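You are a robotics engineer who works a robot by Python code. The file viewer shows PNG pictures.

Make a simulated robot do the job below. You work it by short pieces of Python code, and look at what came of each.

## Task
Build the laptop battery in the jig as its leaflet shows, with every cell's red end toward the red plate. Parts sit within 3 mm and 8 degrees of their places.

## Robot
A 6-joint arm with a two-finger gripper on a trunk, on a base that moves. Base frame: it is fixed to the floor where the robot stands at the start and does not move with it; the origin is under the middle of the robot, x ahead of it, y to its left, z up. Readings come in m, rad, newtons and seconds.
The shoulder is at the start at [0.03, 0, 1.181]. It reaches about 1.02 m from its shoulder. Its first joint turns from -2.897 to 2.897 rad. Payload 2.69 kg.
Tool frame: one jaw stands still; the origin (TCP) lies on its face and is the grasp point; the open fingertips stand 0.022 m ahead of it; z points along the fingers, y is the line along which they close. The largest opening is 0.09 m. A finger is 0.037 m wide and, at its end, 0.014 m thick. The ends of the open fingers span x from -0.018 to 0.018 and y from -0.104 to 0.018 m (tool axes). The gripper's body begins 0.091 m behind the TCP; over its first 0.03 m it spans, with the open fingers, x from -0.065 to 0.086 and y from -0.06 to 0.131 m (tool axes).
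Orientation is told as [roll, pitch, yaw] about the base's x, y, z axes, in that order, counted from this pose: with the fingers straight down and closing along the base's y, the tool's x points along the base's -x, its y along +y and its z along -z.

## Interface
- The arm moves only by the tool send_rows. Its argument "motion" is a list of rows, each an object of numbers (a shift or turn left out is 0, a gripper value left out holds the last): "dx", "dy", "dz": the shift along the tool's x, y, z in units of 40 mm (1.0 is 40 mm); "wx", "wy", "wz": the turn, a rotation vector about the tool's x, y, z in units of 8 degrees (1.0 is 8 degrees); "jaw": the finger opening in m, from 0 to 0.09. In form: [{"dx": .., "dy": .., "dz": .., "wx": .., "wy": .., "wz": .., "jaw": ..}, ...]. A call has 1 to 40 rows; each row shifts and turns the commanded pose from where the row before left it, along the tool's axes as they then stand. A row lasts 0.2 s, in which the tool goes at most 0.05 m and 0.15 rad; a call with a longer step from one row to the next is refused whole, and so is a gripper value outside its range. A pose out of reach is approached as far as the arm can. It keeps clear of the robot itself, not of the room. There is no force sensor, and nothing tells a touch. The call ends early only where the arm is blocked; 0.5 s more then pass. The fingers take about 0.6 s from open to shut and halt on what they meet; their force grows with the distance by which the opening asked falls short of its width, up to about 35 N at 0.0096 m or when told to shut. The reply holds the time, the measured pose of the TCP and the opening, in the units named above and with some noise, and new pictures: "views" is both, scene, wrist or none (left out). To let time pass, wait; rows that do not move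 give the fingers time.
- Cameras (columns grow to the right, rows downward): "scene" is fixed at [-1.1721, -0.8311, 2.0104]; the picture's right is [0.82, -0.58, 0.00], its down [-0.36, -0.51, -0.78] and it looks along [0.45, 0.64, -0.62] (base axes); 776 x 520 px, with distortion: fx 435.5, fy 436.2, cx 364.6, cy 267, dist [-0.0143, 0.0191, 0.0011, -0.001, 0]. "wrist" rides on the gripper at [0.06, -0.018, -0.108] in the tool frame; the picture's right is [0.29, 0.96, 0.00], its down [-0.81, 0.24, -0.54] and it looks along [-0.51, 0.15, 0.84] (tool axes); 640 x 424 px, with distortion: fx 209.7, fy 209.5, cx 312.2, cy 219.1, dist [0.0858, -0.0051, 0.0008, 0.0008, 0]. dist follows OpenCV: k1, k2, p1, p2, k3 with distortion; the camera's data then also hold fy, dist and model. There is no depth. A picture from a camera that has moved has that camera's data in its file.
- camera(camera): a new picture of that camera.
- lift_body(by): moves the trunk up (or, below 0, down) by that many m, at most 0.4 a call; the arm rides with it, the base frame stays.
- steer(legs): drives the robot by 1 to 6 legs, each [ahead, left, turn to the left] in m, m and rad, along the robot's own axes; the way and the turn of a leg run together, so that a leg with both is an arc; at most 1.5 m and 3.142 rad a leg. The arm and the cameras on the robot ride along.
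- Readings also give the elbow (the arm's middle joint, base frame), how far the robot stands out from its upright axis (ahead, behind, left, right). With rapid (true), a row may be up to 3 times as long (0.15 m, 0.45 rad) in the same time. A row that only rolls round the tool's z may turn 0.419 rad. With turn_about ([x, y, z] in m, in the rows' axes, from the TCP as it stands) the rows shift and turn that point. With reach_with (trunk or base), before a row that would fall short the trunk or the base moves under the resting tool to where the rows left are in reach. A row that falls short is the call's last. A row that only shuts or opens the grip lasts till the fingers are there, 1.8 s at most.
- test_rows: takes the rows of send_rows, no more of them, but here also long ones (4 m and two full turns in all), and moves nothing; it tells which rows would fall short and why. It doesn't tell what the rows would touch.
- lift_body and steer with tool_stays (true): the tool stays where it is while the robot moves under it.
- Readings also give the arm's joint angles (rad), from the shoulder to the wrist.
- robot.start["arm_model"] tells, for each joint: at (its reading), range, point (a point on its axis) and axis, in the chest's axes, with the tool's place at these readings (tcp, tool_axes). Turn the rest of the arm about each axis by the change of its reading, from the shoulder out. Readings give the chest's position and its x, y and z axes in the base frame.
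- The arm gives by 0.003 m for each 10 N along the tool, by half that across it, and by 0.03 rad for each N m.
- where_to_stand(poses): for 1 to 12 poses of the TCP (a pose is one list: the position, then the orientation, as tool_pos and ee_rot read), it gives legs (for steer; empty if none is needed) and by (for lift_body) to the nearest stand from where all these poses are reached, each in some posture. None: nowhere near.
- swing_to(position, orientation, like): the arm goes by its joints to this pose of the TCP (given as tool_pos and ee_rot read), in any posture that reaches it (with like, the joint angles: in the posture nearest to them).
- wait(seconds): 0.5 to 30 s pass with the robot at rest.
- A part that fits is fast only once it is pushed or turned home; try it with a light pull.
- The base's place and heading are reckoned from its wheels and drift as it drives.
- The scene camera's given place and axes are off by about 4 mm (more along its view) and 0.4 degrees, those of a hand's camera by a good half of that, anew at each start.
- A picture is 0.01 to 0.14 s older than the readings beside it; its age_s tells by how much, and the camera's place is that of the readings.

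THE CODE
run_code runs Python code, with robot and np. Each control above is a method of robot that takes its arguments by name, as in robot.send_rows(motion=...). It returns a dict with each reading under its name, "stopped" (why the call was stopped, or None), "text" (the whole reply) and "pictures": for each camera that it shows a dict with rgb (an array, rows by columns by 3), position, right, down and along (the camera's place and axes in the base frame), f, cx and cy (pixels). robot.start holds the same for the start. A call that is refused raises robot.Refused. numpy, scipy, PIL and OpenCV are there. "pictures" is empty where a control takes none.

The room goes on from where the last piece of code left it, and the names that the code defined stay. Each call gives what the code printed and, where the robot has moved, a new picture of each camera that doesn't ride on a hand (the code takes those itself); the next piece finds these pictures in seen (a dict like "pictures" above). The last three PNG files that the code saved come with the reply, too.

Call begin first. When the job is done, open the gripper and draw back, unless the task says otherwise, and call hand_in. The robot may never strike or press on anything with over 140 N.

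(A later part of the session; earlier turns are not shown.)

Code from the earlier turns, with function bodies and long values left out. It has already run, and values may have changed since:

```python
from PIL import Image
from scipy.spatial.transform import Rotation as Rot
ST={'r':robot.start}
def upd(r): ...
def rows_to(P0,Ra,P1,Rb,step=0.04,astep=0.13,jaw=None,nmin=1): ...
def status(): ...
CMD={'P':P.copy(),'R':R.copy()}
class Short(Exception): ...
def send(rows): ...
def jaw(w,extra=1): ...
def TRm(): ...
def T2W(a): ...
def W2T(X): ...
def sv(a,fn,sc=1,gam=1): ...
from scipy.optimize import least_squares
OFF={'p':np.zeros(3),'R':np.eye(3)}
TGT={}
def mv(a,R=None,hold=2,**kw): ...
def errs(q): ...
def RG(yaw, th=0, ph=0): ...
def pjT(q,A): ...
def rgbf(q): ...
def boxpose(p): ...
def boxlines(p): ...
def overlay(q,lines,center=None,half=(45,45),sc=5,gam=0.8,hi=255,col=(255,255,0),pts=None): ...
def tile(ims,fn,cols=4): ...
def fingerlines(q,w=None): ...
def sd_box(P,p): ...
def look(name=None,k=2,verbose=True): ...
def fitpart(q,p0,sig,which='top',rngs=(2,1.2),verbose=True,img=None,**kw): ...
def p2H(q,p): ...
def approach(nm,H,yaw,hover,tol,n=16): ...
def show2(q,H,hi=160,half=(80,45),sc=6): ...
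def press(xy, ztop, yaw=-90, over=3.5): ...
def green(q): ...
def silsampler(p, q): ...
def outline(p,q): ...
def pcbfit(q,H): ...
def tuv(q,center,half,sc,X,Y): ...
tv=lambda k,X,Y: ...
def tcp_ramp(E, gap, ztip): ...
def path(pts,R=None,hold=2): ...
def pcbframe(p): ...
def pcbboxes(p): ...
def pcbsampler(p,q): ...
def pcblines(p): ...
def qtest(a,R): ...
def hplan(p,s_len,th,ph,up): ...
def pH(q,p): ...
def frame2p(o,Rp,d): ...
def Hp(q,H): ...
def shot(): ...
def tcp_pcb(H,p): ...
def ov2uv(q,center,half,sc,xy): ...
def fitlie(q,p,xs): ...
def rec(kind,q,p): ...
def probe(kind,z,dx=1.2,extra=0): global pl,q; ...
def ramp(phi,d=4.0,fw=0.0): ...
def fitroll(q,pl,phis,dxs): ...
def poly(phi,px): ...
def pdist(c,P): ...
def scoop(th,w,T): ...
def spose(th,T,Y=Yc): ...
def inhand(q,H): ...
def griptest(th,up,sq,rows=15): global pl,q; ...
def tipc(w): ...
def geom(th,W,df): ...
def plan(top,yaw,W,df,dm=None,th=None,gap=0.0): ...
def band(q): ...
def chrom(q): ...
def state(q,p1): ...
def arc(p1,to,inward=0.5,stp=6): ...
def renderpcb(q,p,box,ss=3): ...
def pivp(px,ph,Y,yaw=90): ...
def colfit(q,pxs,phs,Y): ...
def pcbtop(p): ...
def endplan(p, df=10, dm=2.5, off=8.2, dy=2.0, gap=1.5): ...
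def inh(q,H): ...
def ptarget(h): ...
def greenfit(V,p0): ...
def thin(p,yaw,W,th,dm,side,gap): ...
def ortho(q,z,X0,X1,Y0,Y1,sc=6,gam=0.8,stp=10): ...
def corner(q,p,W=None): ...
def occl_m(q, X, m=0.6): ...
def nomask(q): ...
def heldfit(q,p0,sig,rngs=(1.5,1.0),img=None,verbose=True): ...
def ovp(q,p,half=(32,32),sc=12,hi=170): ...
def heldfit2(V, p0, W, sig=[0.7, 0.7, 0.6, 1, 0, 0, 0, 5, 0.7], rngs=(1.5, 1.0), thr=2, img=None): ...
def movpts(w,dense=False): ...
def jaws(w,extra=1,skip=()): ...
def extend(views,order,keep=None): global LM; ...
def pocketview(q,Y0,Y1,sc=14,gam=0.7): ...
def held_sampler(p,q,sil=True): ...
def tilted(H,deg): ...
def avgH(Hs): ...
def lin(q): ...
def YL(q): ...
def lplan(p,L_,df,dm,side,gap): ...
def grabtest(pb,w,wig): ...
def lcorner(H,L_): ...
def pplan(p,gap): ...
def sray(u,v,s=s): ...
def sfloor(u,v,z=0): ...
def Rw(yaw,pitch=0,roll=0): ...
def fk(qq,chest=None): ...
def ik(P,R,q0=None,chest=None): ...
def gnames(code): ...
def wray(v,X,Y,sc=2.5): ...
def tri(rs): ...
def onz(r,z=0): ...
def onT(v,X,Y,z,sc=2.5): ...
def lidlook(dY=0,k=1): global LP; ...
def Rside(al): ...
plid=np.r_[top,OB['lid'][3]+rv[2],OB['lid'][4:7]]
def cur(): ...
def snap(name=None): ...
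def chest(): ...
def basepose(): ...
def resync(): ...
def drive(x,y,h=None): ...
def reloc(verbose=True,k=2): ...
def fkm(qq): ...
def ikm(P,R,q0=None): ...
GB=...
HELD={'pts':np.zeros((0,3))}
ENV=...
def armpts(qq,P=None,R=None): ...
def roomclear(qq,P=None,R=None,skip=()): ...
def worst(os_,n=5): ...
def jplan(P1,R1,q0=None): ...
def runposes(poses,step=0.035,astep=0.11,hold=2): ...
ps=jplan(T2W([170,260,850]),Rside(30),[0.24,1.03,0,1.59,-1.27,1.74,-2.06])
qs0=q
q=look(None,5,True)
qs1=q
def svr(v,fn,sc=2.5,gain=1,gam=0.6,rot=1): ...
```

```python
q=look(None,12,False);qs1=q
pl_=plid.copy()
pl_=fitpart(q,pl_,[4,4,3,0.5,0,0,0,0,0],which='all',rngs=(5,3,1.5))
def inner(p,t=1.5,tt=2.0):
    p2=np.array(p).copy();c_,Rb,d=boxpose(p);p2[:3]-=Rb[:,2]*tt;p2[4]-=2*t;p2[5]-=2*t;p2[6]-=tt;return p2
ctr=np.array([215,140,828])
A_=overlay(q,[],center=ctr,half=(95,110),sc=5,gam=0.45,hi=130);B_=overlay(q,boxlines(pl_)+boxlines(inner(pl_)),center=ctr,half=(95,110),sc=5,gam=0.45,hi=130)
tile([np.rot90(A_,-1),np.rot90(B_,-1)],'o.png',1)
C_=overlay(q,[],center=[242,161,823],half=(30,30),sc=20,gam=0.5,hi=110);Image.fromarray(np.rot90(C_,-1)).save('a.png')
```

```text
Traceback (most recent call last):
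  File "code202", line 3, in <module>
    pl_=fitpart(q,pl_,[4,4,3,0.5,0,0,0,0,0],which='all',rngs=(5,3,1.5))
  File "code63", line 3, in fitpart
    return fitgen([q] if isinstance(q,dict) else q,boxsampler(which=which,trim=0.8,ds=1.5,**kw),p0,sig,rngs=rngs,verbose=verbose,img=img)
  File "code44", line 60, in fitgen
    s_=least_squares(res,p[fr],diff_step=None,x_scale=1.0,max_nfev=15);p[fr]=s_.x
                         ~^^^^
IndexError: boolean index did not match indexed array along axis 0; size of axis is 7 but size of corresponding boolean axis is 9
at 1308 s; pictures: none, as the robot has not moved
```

```python
pl_=np.r_[plid,0,0]
pl_=fitpart(q,pl_,[4,4,3,0.5,0,0,0,0,0],which='all',rngs=(5,3,1.5))
def inner(p,t=1.5,tt=2.0):
    p2=np.array(p).copy();c_,Rb,d=boxpose(p);p2[:3]-=Rb[:,2]*tt;p2[4]-=2*t;p2[5]-=2*t;p2[6]-=tt;return p2
ctr=np.array([215,140,828])
A_=overlay(q,[],center=ctr,half=(95,110),sc=5,gam=0.45,hi=130);B_=overlay(q,boxlines(pl_)+boxlines(inner(pl_)),center=ctr,half=(95,110),sc=5,gam=0.45,hi=130)
tile([np.rot90(A_,-1),np.rot90(B_,-1)],'o.png',1)
C_=overlay(q,[],center=[242,161,823],half=(30,30),sc=20,gam=0.5,hi=110);Image.fromarray(np.rot90(C_,-1)).save('a.png')
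```

```text
fit [201.98  57.66 830.7   89.64 219.66  87.71  11.     0.     0.  ] sd [0.12 0.09 0.12 0.06 0.   0.   0.   0.   0.  ] n 93 med 0.5
at 1308 s; pictures: o.png, a.png
```

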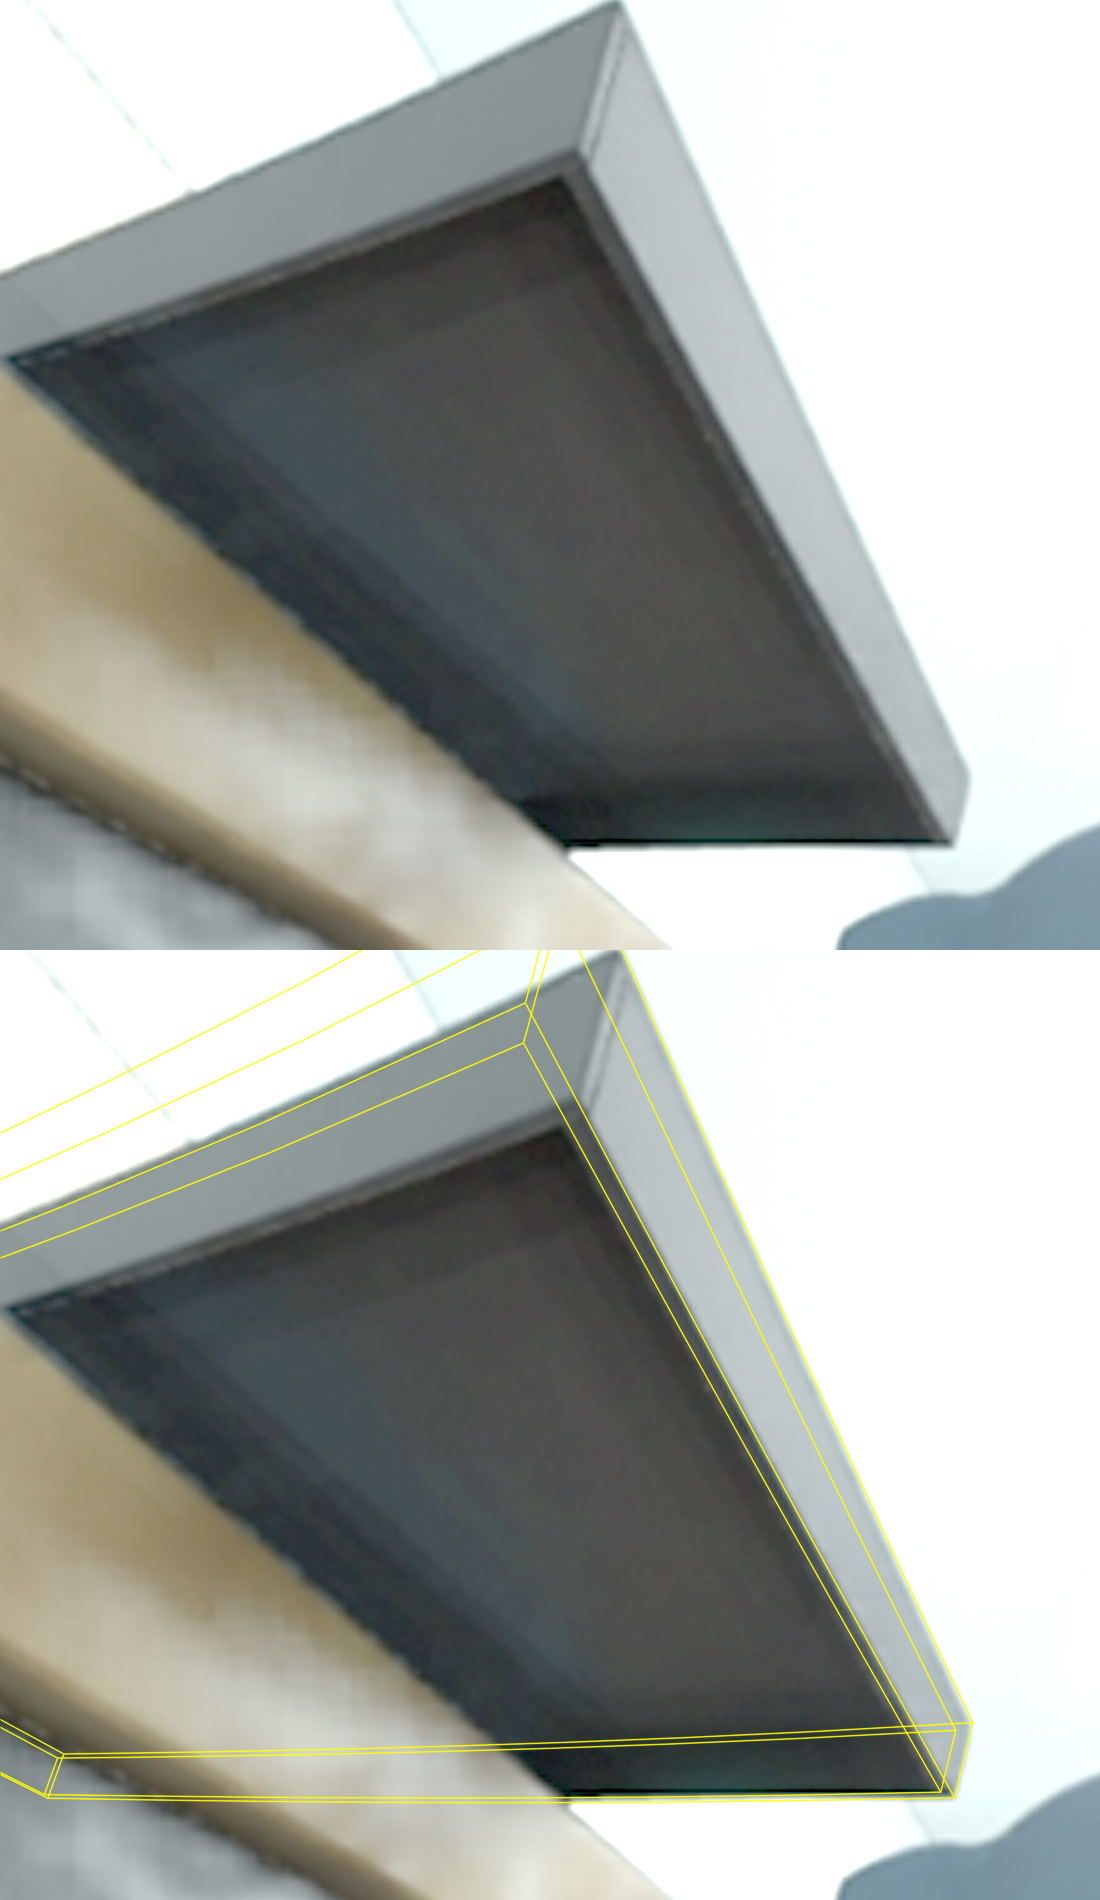

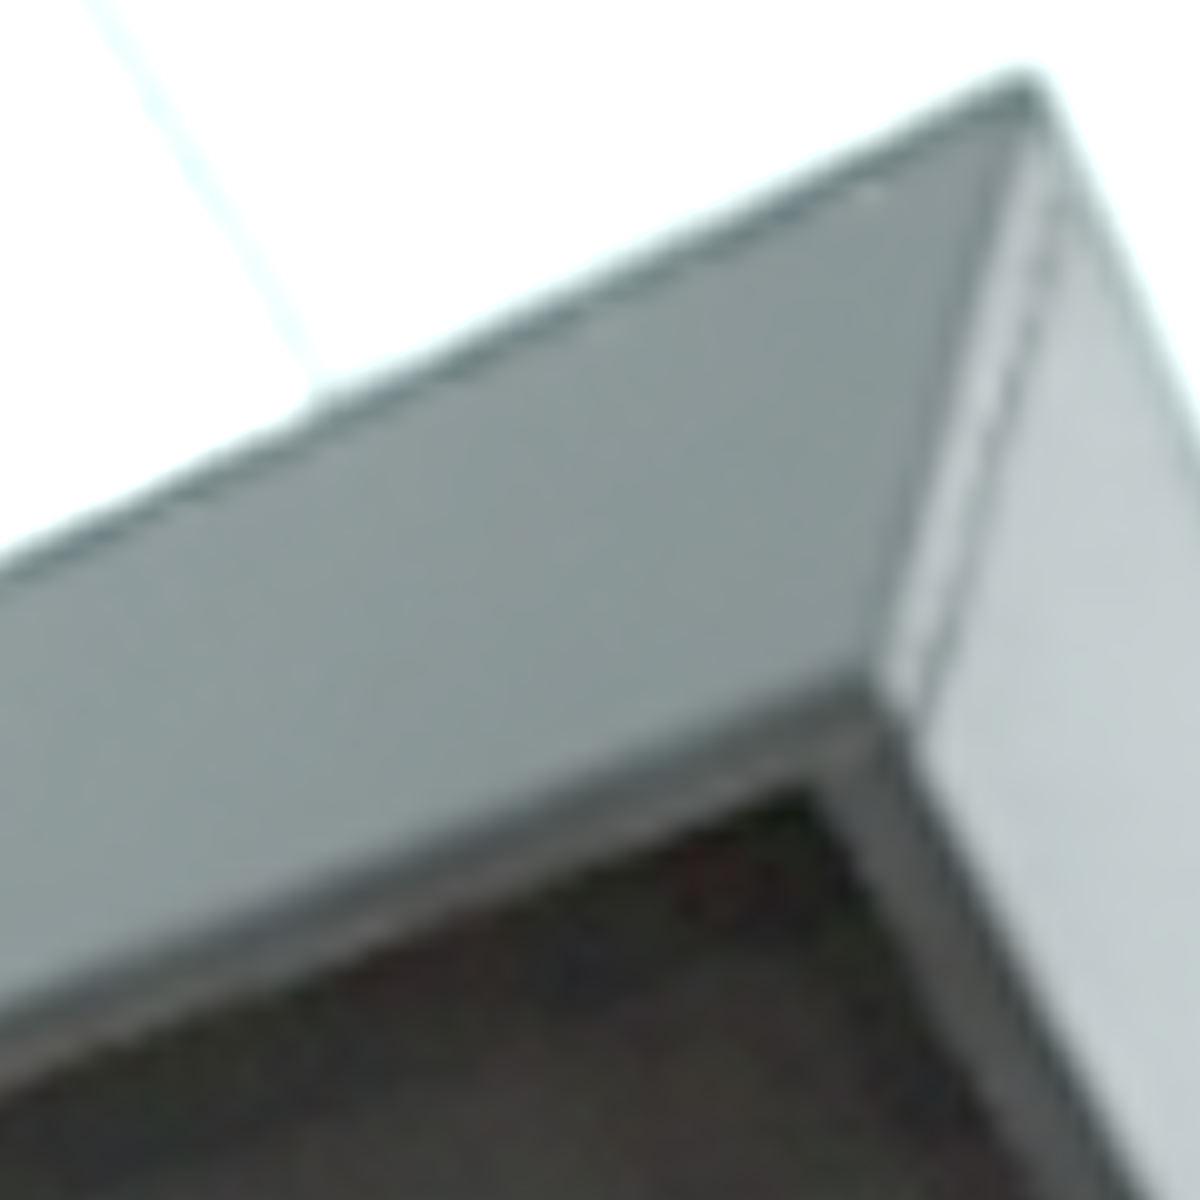

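```python
def uvr(X,Y,sc=2.5): return np.array([639-((Y+0.5)/sc-0.5),(X+0.5)/sc-0.5])
def corner(p,u):
    c_,Rb,d=boxpose(p);return c_+Rb@(np.array(u)*d/2)
obs=[((1,-1,1),uvr(463,224)),((1,-1,-1),uvr(444,303)),((1,1,1),uvr(640,612)),((1,1,-1),uvr(632,647))]
p0_=np.r_[plid,0,0]
print([corner(p0_,u).round(1) for u,_ in obs],[ (pjT(q,corner(p0_,u))-m).round(1) for u,m in obs])
def rs_(x):
    p=p0_.copy();p[:4]=x;return np.r_[np.concatenate([pjT(q,corner(p,u))-m for u,m in obs]),(x[3]-p0_[3])/0.5]
s_=least_squares(rs_,p0_[:4]);pl_=p0_.copy();pl_[:4]=s_.x;print(pl_.round(2),s_.fun.round(2))
B_=overlay(q,boxlines(pl_)+boxlines(inner(pl_)),center=ctr,half=(100,110),sc=7,gam=0.45,hi=130);Image.fromarray(np.rot90(B_,-1)).save('o.png')
```

```text
[array([242.5, 161.1, 834.4]), array([242.5, 161.1, 823.4]), array([154.7, 161.5, 834.4]), array([154.7, 161.5, 823.4])] [array([  7.5, -12.9]), array([  8.8, -13.6]), array([ 1.4, -5.2]), array([ 1.1, -5.5])]
[194.5   54.24 835.23  89.66 219.66  87.71  11.     0.     0.  ] [-0.93  0.2   1.15 -0.15 -0.16  0.06 -0.31 -0.15 -0.1 ]
at 1308 s; pictures: o.png
```

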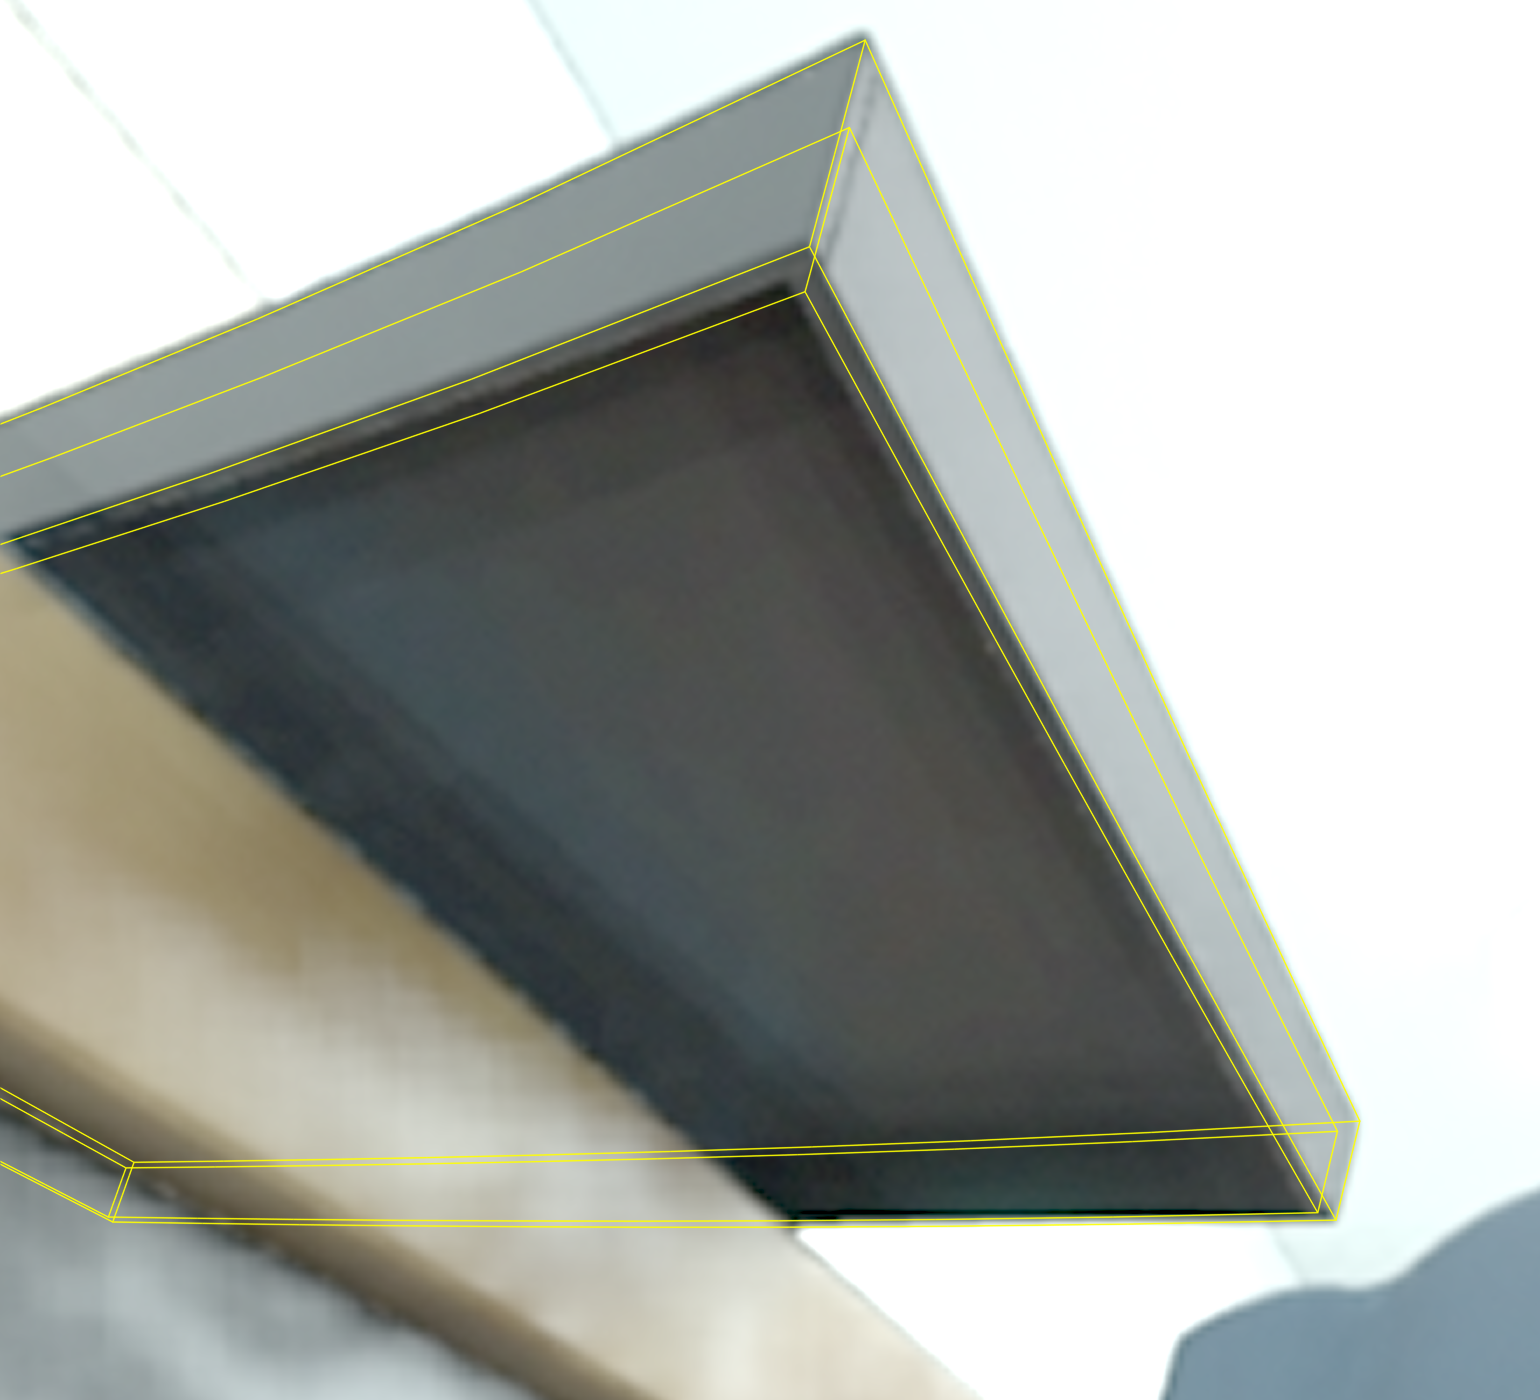

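```python
def rs_(x):
    p=p0_.copy();p[:4]=x[:4];p[6]=x[4];return np.r_[np.concatenate([pjT(q,corner(p,u))-m for u,m in obs]),(x[3]-p0_[3])/0.5]
s_=least_squares(rs_,np.r_[p0_[:4],12]);pl_=p0_.copy();pl_[:4]=s_.x[:4];pl_[6]=s_.x[4];print(pl_.round(2),s_.fun.round(2))
pl_[6]=12
def lidtcp(p,dz=0,back=0,s=31,l=-13):
    c_,Rb,d=boxpose(p)   # box x -> +Y (gripped end), box y -> -X
    return c_+Rb@[d[0]/2-s+back,l,d[2]/2+0.8+dz]
print(lidtcp(pl_))
mv([180,215,770],step=0.02);jaw(0.032)
mv([195,215,843],step=0.02);mv(lidtcp(pl_,6,55),step=0.02);q=look(None,4,True);status()
print(roomclear(np.array(ST['r']['joint angles'])))
B_=overlay(q,boxlines(pl_)+fingerlines(q),center=[200,140,828],half=(100,130),sc=6,gam=0.6,hi=200);Image.fromarray(np.rot90(B_,-1)).save('o.png')
```

```text
[194.32  54.11 835.72  89.63 219.66  87.71  11.56   0.     0.  ] [-0.29  0.41  0.36 -0.33  0.36  0.11 -0.5  -0.27 -0.15]
[207.8255 132.8501 836.5241]
inl 0 T [205.58 186.9  841.82] rpyT [ 90.26   0.1  149.53] sd [0.7  0.72 0.72] vs reading [-0.  -0.4  0.4] vs cmd [-2.6 -0.9 -0.7] w 0.0323
t 1312.9 pos [0.714  0.1577 0.8414] rpy [ 90.18   0.11 145.47] w 0.0323 q [ 0.14  0.99  0.    1.65 -1.18  1.78 -2.02]
{'arm-wall': np.float64(41.14217822848991), 'arm-floor': np.float64(772.0073650526115), 'arm-top': np.float64(152.7649920829412), 'arm-tray': np.float64(278.5929607869811), 'arm-leg': np.float64(733.6338112838627), 'arm-legL': np.float64(328.61675911691333), 'arm-leaf': np.float64(212.8458235190219), 'arm-cells': np.float64(436.66811559464526), 'hand-wall': np.float64(56.194235102773234), 'hand-floor': np.float64(738.6090450549834), 'hand-top': np.float64(69.75885738436409), 'hand-tray': np.float64(179.10066831534974), 'hand-leg': np.float64(633.4742170072378), 'hand-legL': np.float64(235.20045731733947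), 'hand-leaf': np.float64(131.0629825811063), 'hand-cells': np.float64(341.1560711851635)}
at 1313 s; pictures: scene, o.png
```

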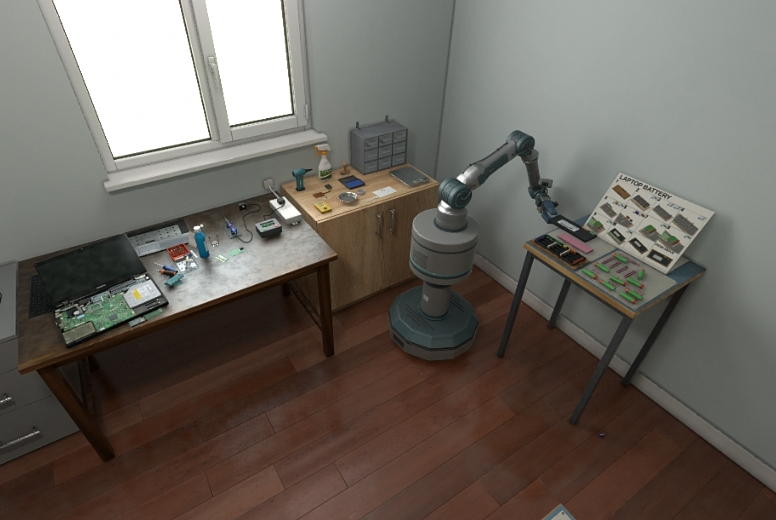

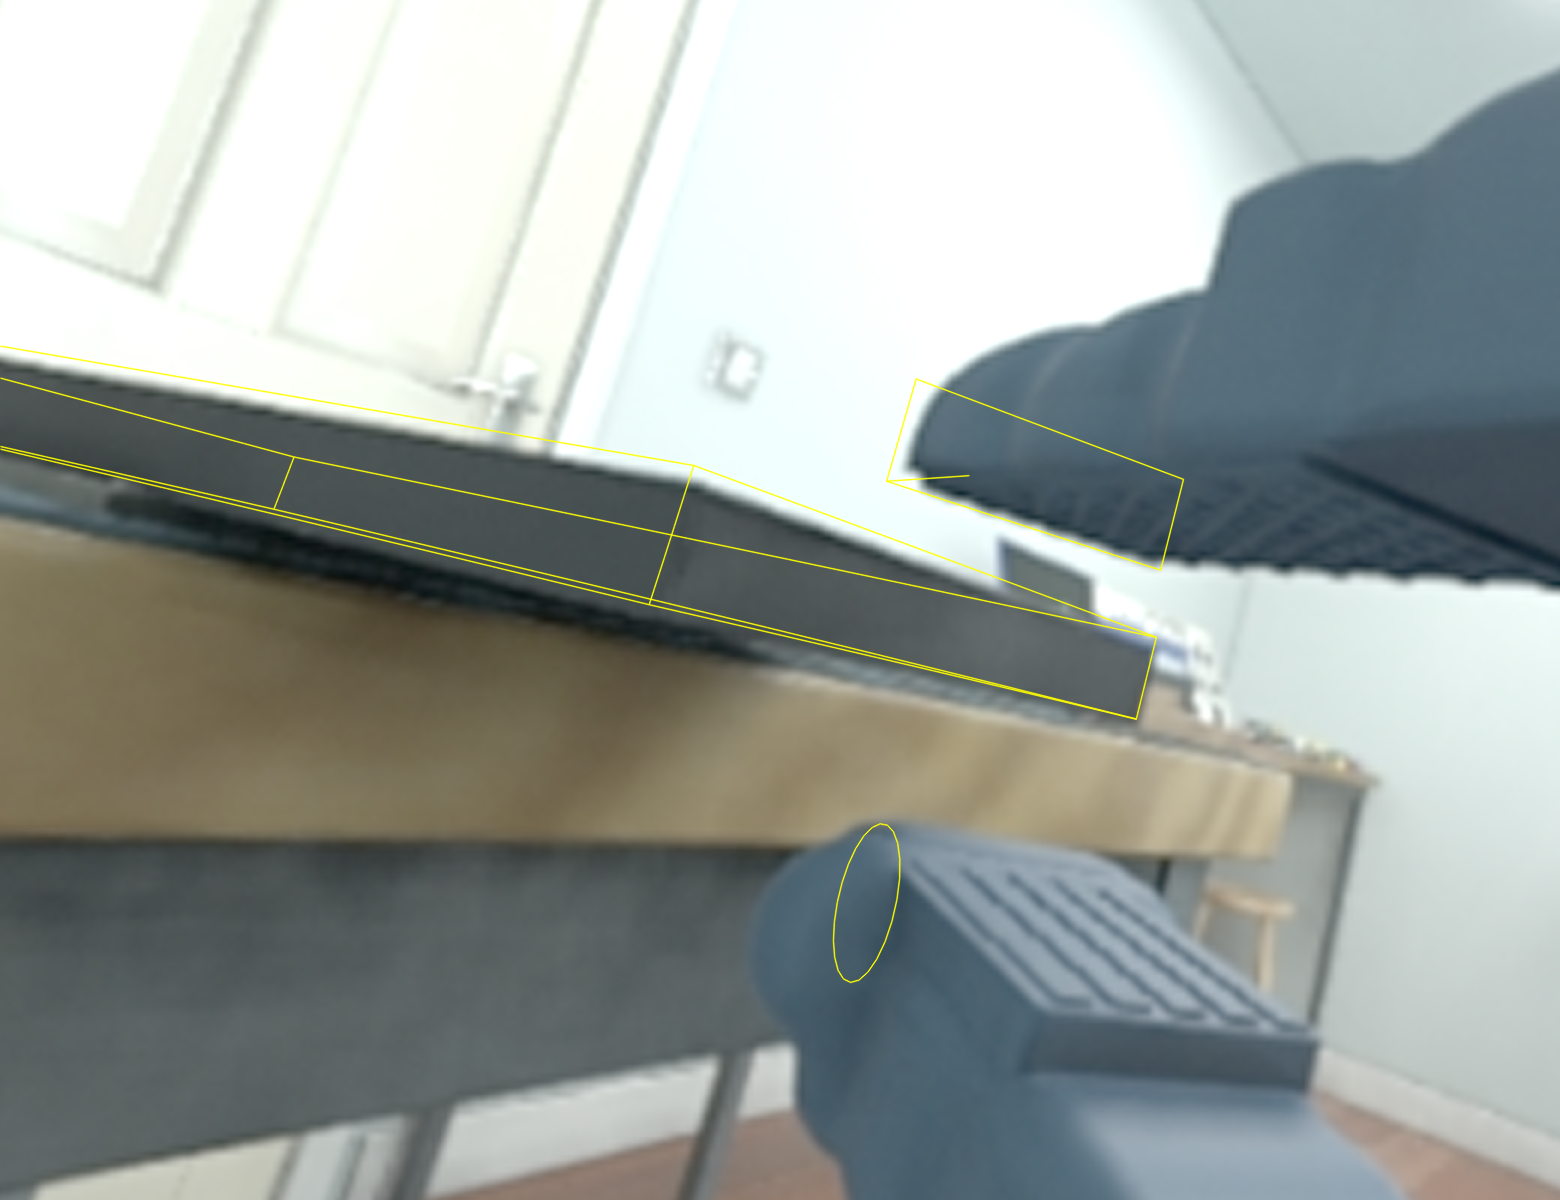

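```python
pl_[2]-=1.2;pl_[6]=11.5
SGl=[2,2,2,0.3,0,0,0,0.2,0.2]
pl2=fitpart(q,pl_,SGl,which='all',rngs=(3,2,1.2))
e,er=errs(q);OFF['p']=OFF['p']-TRm()@e*1e-3*0.7
OFF['R']=Rot.from_rotvec(-0.8*TRm()@np.radians(er)).as_matrix()@OFF['R']
mv(lidtcp(pl_,5,25),step=0.008);mv(lidtcp(pl_,5,0),step=0.008);q=look(None,4,True)
pl2=fitpart(q,pl_,SGl,which='all',rngs=(4,2,1.2))
H=p2H(q,pl2);print('end centre top in tool',(H['t']+H['R'][:,0]*109.8).round(1),np.degrees(Rot.from_matrix(H['R']).as_euler('xyz')).round(2))
B_=overlay(q,boxlines(pl2)+fingerlines(q),center=[210,130,828],half=(100,150),sc=6,gam=0.6,hi=200);Image.fromarray(np.rot90(B_,-1)).save('o.png')
```

```text
fit [195.47  55.43 834.24  89.69 219.66  87.71  11.5   -0.08   0.  ] sd [0.51 0.26 0.09 0.15 0.   0.   0.   0.07 0.05] n 92 med 0.36
inl 0 T [207.48 133.09 838.92] rpyT [ 90.21   0.12 150.08] sd [0.7  0.72 0.72] vs reading [-0.2 -0.7 -0.7] vs cmd [-2.2 -0.4 -1.9] w 0.0323
fit [197.12  55.99 835.2   90.13 219.66  87.71  11.5    0.44   0.44] sd [0.49 0.13 0.04 0.09 0.   0.   0.   0.05 0.02] n 141 med 0.65
end centre top in tool [-25.5  -4.4 -23.1] [  90.77   59.95 -179.61]
at 1316 s; pictures: scene, o.png
```

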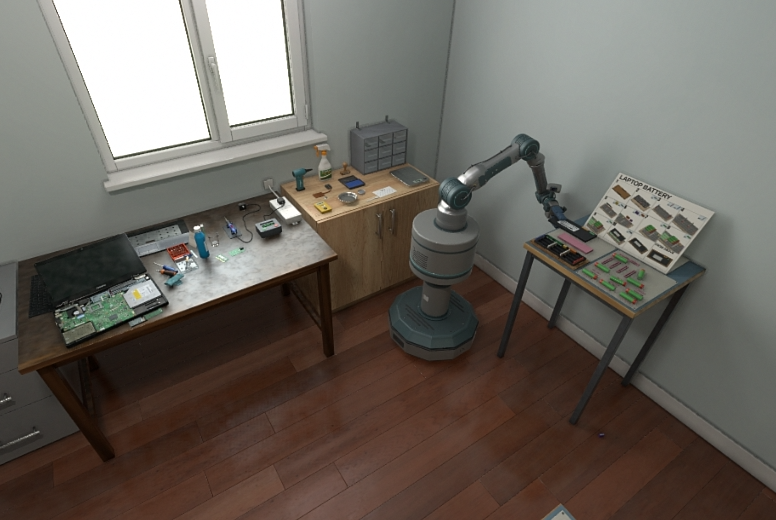

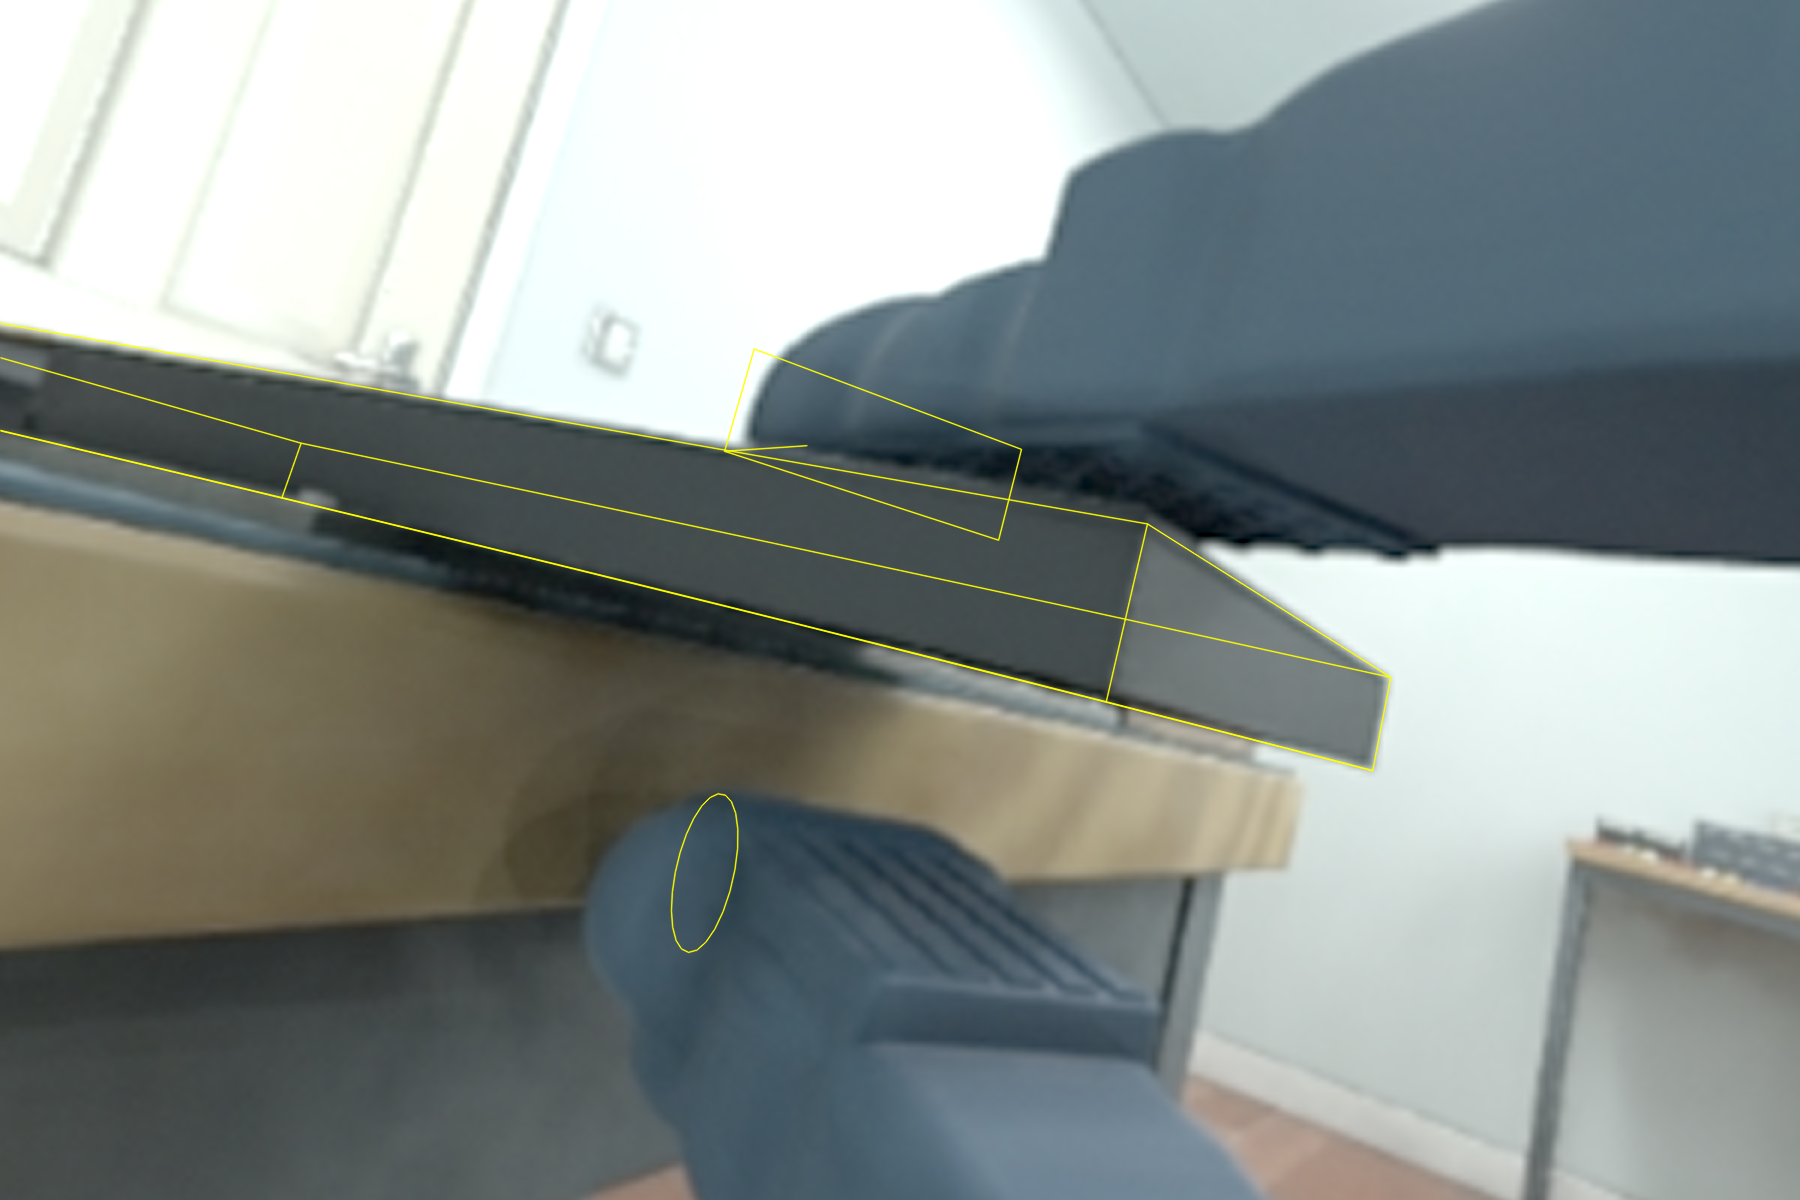

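```python
mv(TGT['a']+[1,0,-2.5],step=0.004);q=look(None,3,True);ims=[]
def sidev(q,p=None): return np.rot90(overlay(q,[] if p is None else boxlines(p),center=W2T(q['P'])+[5,0,-10],half=(60,160),sc=5,gam=0.6,hi=200),-1)
ims.append(sidev(q))
print(jaw(0.012,1));ims.append(sidev(look(None,2,False)))
print(jaw(0.006,1));print(jaw(0.0,3));q=look(None,3,True);ims.append(sidev(q))
tile(ims,'o.png',1)
```

```text
inl 0 T [207.15 132.79 836.68] rpyT [ 90.16   0.12 150.09] sd [0.7  0.72 0.72] vs reading [-0.3 -0.2  0.5] vs cmd [-3.5 -0.7 -1.6] w 0.0323
0.0119
0.0059
0.0021
inl 0 T [206.67 131.4  835.85] rpyT [ 90.08  -0.13 150.12] sd [0.7  0.72 0.72] vs reading [-0.4 -0.3  0.4] vs cmd [-4.  -2.1 -2.5] w 0.0021
at 1320 s; pictures: scene, o.png
```

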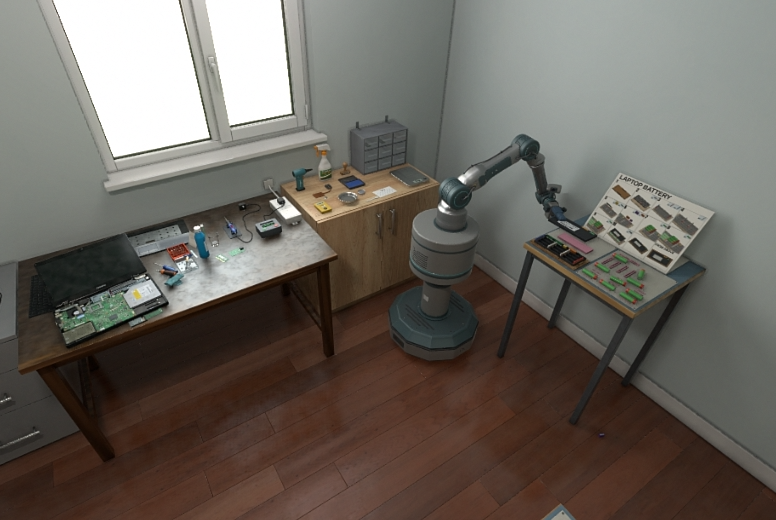

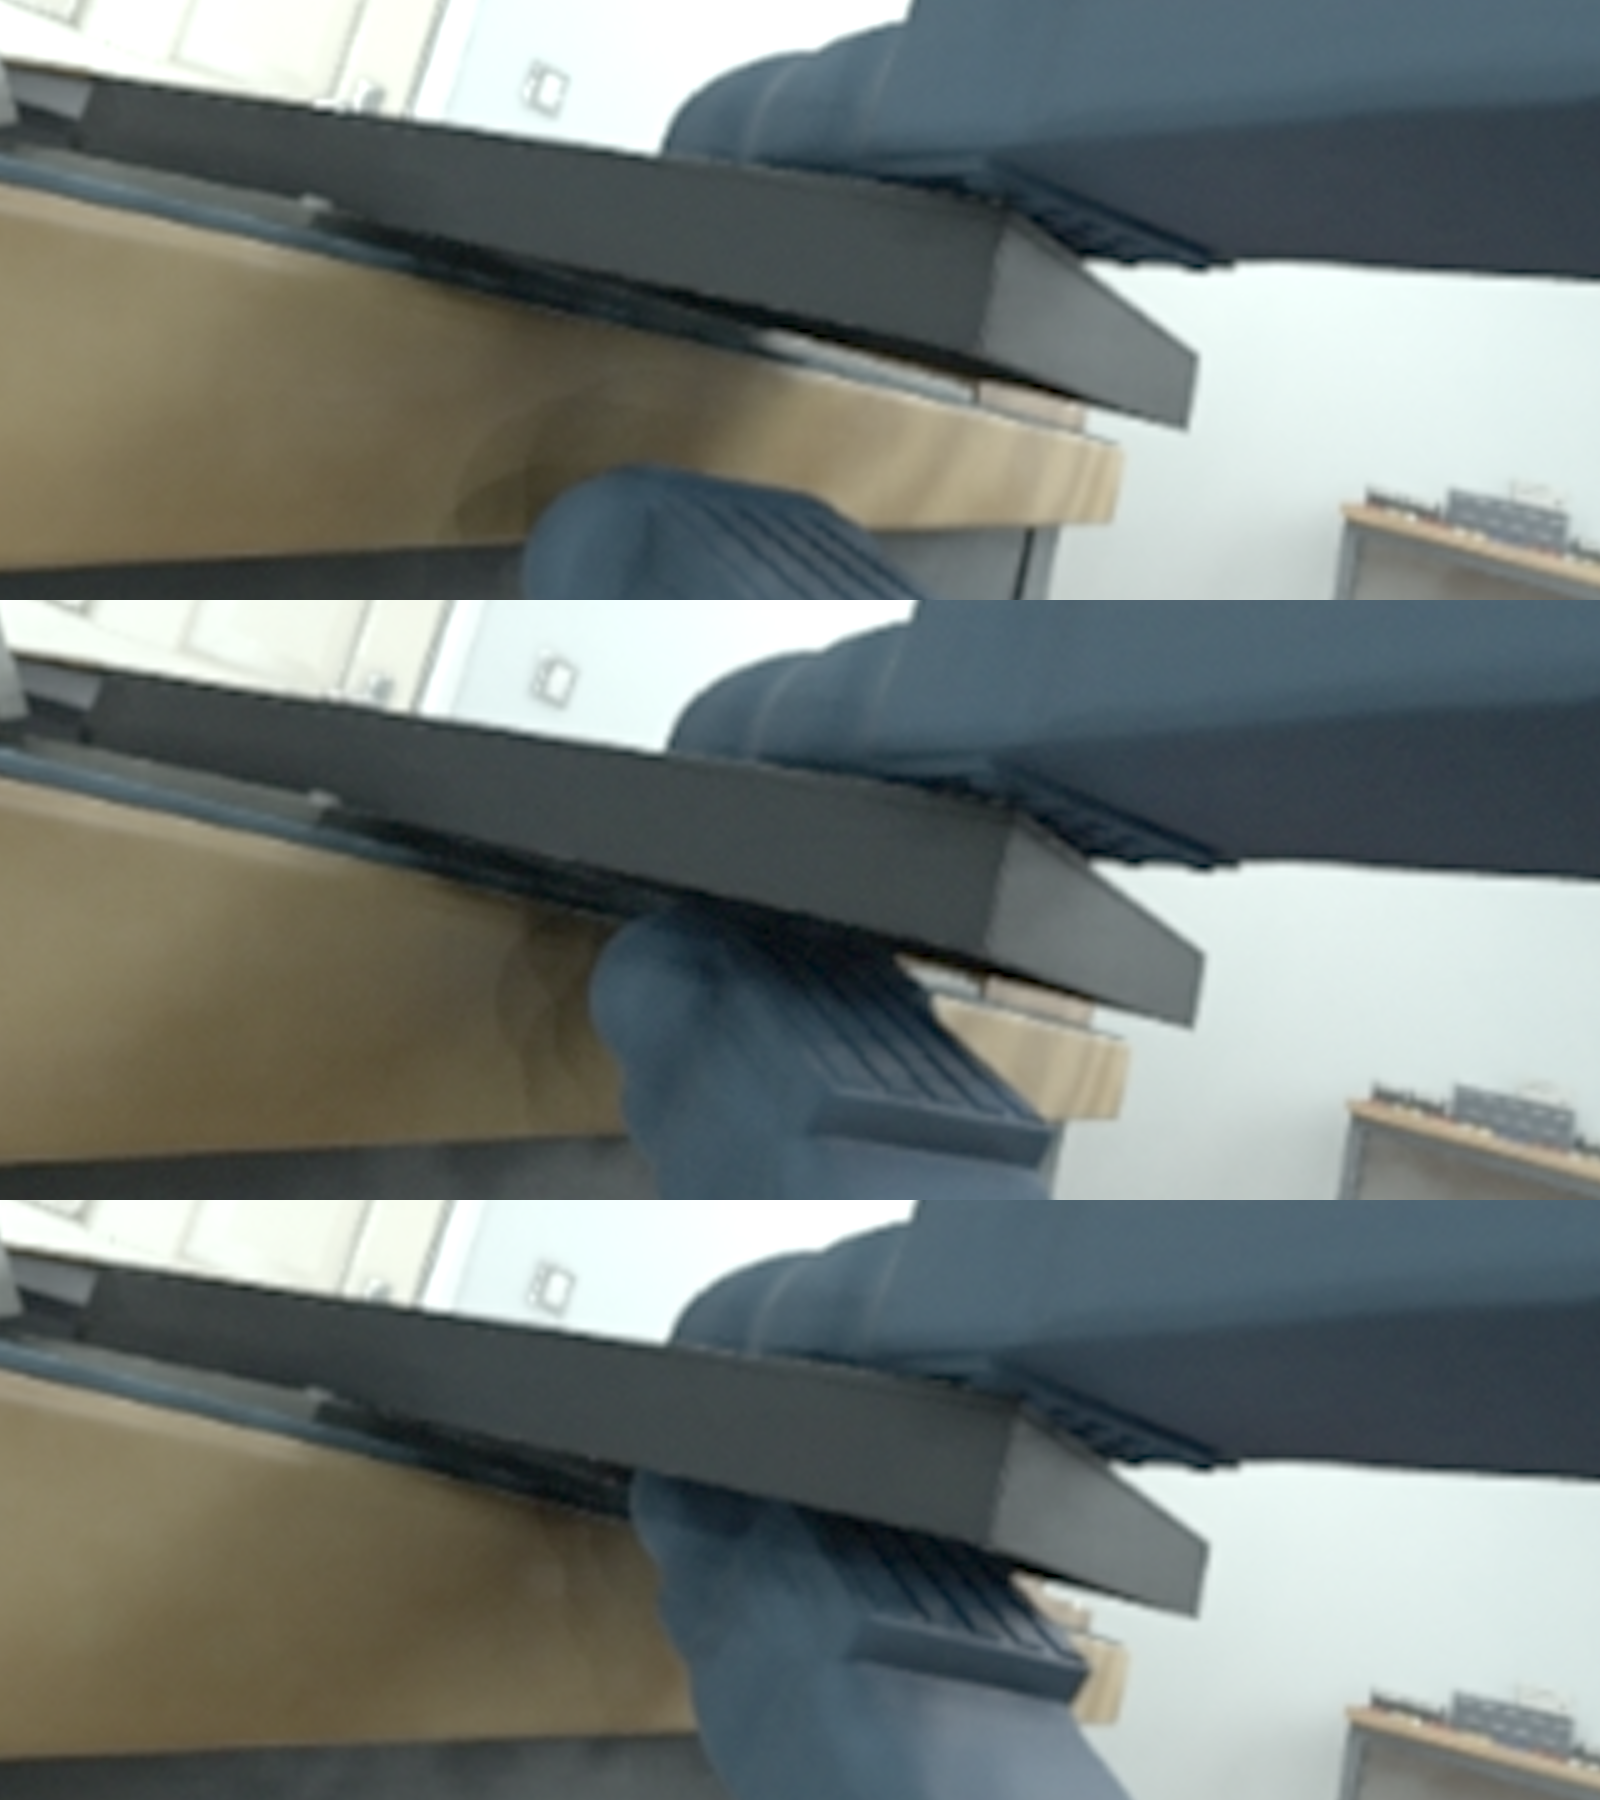

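```python
qg0=q
mv(TGT['a']+[-2,0,8],step=0.004);mv(TGT['a']+[-6,0,14],step=0.006);q=look(None,4,True);qg1=q
a1=TGT['a'].copy()
for i in range(3): mv(a1+[-6,10,10],step=0.03,hold=0);mv(a1,step=0.03,hold=0)
upd(robot.wait(seconds=20));q=look(None,4,True);qg2=q
def crop(v): return np.rot90(rgbf(v),1)[250:400,0:330]
sv(np.vstack([crop(qg0),crop(qg1),crop(qg2)]),'o.png',4.4,0.6)
```

```text
inl 0 T [200.05 133.71 859.07] rpyT [ 89.98   0.17 150.23] sd [0.7  0.72 0.72] vs reading [ 0.5 -0.5  0.6] vs cmd [-2.6  0.2 -1.2] w 0.0021
inl 0 T [198.23 134.42 858.37] rpyT [ 89.98   0.18 150.21] sd [0.7  0.72 0.72] vs reading [0.4 0.5 1.3] vs cmd [-4.4  0.9 -1.9] w 0.0021
at 1346 s; pictures: scene, o.png
```

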